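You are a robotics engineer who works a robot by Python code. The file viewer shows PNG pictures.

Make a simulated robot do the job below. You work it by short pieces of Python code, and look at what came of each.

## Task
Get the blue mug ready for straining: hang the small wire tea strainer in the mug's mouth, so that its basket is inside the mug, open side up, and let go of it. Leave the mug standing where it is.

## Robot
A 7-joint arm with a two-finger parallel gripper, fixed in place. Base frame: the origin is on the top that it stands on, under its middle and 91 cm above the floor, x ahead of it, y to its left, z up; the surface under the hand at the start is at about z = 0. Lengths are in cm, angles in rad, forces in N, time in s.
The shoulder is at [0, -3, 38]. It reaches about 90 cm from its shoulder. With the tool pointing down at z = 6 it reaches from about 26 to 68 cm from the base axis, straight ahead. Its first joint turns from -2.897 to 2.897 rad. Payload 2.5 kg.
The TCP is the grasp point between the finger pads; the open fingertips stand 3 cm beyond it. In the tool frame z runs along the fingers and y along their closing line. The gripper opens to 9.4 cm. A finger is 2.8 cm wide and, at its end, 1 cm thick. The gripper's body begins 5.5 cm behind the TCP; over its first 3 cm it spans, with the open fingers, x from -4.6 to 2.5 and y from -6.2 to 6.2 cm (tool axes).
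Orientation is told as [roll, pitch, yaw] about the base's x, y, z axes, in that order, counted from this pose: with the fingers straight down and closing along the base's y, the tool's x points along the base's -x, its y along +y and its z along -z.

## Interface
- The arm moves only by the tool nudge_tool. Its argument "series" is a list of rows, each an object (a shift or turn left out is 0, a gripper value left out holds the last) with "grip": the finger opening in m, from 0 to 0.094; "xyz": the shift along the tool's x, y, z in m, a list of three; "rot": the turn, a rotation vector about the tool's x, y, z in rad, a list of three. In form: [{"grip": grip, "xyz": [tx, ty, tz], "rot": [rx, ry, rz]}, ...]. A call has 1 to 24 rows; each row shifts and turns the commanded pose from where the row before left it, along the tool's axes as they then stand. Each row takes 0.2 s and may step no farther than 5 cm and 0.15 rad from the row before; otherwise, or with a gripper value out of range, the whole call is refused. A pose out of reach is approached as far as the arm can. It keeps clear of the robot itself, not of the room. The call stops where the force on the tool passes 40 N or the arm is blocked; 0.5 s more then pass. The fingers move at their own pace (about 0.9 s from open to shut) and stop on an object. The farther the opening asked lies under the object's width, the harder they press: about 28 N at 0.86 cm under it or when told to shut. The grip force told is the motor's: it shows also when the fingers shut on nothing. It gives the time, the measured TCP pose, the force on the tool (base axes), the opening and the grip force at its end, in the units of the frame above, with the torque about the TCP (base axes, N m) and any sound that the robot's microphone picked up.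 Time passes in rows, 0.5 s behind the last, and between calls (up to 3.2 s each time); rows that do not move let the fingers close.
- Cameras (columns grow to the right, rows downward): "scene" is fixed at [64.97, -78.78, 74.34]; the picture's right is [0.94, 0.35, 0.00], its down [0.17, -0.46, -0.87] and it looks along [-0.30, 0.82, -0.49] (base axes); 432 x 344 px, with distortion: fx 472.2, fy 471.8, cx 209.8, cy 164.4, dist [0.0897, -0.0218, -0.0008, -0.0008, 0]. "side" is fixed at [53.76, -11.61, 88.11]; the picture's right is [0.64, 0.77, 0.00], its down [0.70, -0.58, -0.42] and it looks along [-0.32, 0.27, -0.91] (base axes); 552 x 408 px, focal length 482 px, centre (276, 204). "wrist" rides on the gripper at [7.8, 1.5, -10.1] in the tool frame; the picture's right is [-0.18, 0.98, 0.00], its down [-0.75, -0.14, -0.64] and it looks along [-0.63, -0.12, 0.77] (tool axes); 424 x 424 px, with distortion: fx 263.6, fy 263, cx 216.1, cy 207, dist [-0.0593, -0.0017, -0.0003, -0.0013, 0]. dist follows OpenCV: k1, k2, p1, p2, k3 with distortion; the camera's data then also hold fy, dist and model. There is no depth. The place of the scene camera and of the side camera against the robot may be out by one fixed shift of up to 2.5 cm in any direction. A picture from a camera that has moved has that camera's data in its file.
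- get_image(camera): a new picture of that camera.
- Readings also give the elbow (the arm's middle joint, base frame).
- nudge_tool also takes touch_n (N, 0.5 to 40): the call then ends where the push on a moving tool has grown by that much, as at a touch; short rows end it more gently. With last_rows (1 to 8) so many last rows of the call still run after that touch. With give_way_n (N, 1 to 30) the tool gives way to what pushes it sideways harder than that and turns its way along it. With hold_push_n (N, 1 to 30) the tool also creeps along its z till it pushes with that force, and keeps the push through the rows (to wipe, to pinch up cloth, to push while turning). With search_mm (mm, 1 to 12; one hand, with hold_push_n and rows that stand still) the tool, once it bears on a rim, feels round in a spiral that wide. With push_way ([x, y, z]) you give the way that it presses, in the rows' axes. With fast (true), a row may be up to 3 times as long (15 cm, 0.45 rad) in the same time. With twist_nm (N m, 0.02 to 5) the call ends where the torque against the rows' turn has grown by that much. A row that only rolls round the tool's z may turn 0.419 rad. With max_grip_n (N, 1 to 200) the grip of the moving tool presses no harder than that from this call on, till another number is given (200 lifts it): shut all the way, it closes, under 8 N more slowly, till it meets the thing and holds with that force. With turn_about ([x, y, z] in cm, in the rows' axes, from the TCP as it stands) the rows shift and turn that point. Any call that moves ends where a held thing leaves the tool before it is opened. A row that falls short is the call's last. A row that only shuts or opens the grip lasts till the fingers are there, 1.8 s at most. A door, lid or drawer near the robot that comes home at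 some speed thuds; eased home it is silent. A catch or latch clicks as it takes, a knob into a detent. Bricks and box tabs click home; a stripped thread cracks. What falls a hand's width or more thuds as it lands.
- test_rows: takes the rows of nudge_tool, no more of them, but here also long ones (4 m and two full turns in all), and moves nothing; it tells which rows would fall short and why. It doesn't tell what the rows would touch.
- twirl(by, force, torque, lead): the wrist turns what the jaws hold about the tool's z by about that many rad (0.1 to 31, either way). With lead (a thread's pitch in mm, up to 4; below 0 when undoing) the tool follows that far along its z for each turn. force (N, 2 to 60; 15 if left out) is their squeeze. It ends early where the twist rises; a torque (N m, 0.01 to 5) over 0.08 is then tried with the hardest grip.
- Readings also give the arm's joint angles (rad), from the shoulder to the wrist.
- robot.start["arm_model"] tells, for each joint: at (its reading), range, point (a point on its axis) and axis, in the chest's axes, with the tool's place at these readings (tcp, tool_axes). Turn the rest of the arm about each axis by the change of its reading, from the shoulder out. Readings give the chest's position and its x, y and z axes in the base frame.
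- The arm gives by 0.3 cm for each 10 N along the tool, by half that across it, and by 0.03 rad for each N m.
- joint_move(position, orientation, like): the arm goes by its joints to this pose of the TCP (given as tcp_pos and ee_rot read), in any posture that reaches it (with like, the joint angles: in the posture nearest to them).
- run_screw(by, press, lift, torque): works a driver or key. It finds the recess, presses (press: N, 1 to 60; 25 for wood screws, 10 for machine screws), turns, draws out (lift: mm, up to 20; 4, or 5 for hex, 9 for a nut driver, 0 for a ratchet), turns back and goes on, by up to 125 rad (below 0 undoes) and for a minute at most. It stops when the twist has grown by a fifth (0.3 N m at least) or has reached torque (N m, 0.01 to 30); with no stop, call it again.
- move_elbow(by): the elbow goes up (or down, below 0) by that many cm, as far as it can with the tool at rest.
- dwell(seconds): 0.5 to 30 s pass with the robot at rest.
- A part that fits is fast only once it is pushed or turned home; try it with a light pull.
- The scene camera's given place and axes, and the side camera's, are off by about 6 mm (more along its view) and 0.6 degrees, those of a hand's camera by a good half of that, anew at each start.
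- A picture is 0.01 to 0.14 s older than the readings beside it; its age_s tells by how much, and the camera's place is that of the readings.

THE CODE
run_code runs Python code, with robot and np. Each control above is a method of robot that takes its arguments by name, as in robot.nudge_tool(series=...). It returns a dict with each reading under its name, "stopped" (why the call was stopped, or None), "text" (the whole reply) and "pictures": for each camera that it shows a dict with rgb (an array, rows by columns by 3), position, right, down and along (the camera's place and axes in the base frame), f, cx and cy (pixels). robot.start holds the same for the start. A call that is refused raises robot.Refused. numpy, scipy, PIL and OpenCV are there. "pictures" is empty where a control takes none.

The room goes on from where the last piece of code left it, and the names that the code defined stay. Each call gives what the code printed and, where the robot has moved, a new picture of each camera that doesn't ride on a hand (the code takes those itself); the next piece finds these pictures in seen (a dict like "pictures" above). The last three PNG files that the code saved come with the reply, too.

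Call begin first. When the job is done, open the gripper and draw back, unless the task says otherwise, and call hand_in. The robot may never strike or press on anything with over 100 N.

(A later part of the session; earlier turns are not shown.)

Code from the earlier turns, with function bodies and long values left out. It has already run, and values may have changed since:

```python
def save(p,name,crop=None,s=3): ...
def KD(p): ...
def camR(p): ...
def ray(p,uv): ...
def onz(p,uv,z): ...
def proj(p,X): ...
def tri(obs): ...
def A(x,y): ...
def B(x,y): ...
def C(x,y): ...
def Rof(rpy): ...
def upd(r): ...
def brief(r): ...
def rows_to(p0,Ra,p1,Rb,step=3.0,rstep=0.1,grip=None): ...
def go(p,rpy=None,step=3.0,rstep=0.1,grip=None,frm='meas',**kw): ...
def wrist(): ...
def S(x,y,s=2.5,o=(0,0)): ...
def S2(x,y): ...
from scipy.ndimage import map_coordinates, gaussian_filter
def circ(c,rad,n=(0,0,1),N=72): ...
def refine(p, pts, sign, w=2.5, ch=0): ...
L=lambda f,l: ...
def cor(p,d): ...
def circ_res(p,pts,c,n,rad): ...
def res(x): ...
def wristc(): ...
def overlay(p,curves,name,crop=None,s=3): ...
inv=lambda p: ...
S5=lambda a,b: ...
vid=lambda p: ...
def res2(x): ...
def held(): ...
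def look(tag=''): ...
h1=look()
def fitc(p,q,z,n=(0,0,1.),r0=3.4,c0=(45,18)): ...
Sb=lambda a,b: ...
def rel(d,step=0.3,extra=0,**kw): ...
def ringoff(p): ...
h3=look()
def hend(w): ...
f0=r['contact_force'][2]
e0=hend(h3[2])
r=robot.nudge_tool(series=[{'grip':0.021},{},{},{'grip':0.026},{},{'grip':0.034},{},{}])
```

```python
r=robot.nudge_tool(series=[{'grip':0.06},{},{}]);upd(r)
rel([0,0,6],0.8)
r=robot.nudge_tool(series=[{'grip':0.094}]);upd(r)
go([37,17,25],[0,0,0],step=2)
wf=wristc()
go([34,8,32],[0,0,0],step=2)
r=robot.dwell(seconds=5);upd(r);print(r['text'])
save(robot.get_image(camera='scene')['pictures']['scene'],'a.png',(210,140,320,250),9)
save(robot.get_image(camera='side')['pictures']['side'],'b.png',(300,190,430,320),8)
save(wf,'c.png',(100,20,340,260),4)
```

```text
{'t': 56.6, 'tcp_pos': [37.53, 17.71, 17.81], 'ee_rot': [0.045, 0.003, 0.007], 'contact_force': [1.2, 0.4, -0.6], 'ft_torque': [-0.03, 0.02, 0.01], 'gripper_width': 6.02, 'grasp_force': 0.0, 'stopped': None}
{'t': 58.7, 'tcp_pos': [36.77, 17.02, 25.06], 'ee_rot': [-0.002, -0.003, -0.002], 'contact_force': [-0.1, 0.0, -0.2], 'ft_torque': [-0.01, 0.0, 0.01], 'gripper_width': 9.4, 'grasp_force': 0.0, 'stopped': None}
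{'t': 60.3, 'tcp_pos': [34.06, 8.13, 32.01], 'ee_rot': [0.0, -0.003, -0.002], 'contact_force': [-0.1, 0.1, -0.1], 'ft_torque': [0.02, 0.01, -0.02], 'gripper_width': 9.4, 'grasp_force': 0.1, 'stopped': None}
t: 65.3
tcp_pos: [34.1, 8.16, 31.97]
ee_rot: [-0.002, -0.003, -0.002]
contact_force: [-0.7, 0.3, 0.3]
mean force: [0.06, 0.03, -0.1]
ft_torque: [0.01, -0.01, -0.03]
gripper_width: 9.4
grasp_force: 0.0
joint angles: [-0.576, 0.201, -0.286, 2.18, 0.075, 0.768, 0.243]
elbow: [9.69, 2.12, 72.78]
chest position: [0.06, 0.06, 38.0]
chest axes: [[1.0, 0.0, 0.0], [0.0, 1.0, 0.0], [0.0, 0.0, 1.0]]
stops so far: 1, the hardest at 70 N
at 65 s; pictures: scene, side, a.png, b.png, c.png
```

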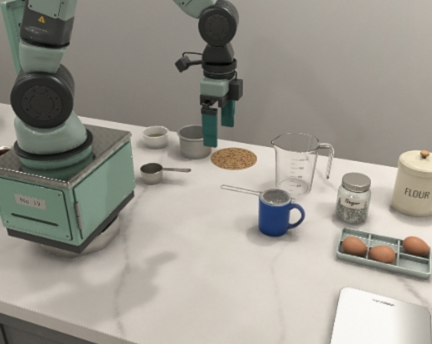

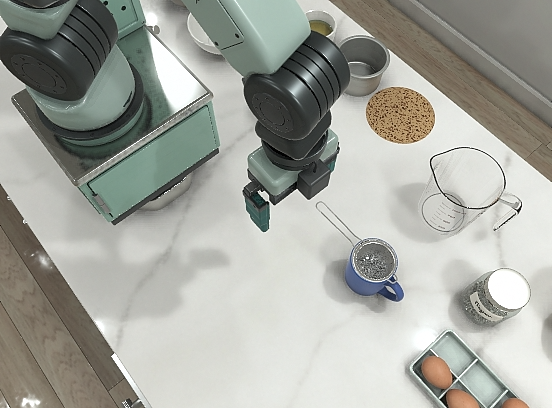

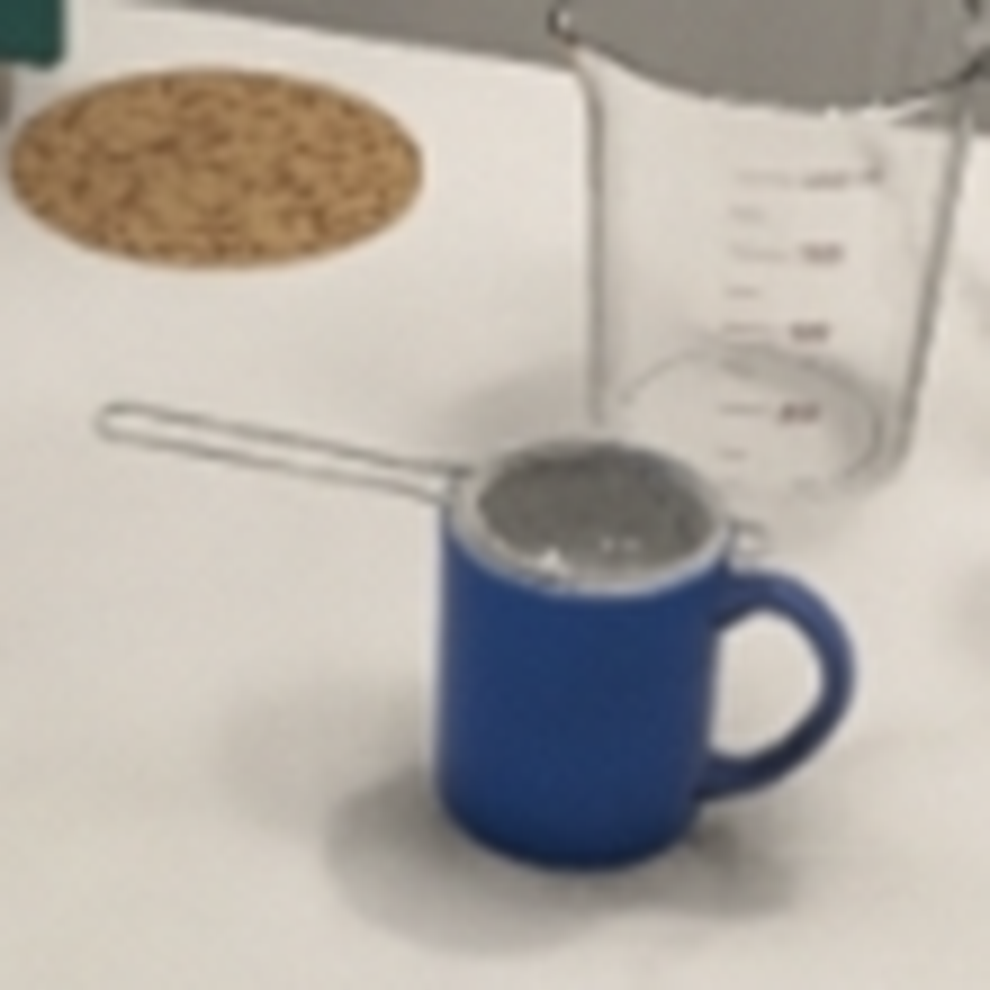

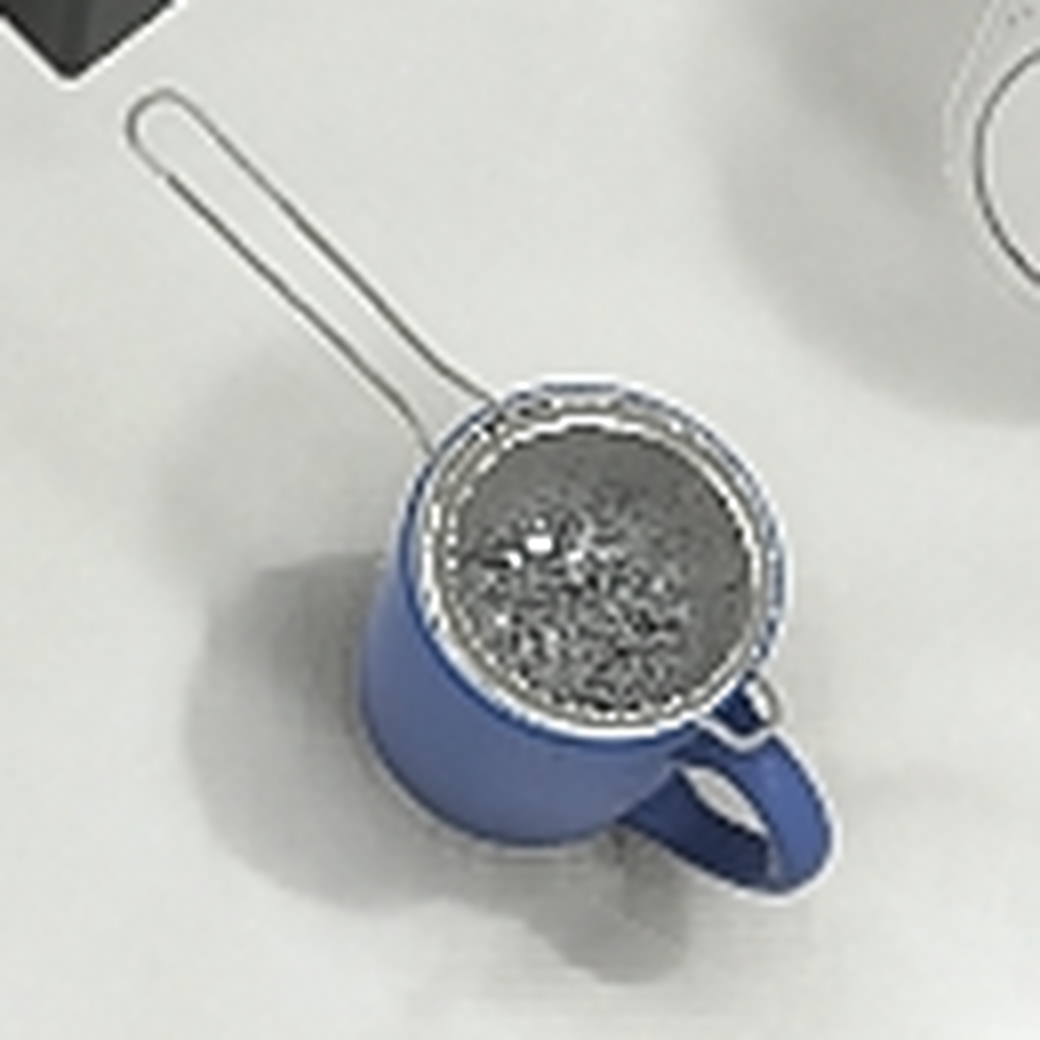

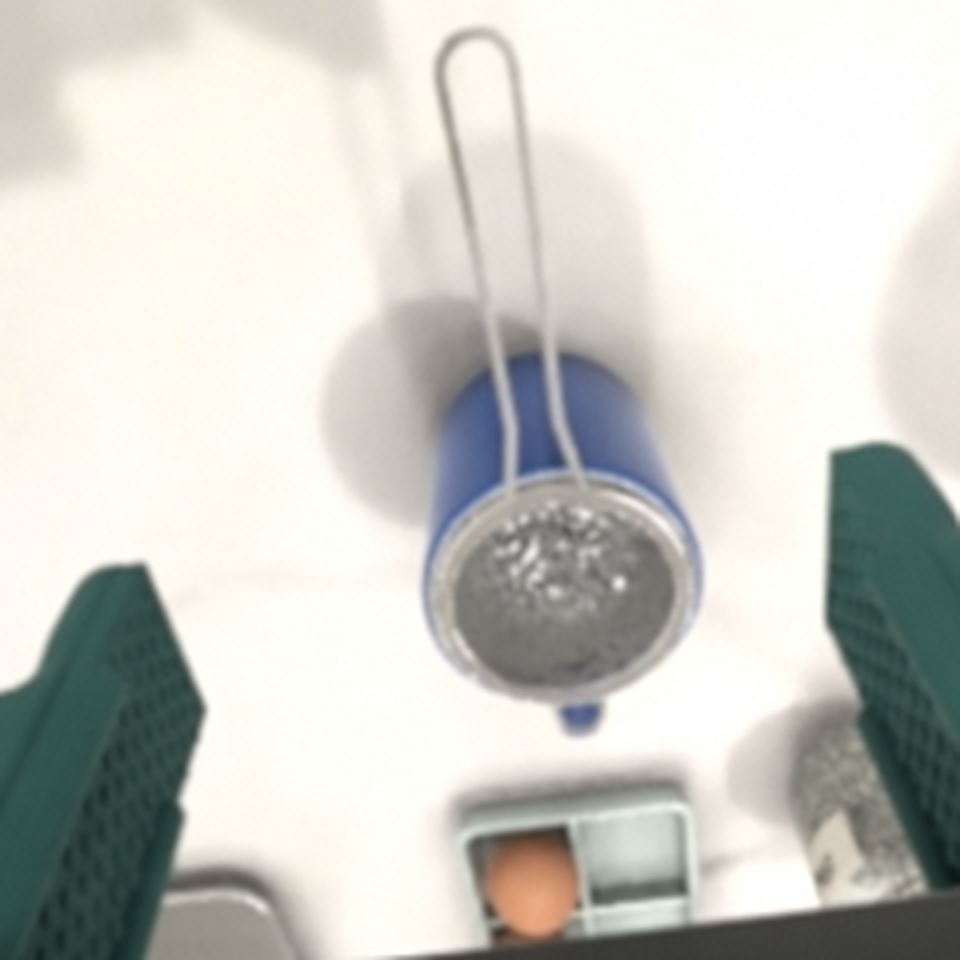

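Request:
hand_in()

```text
Handed in.
```

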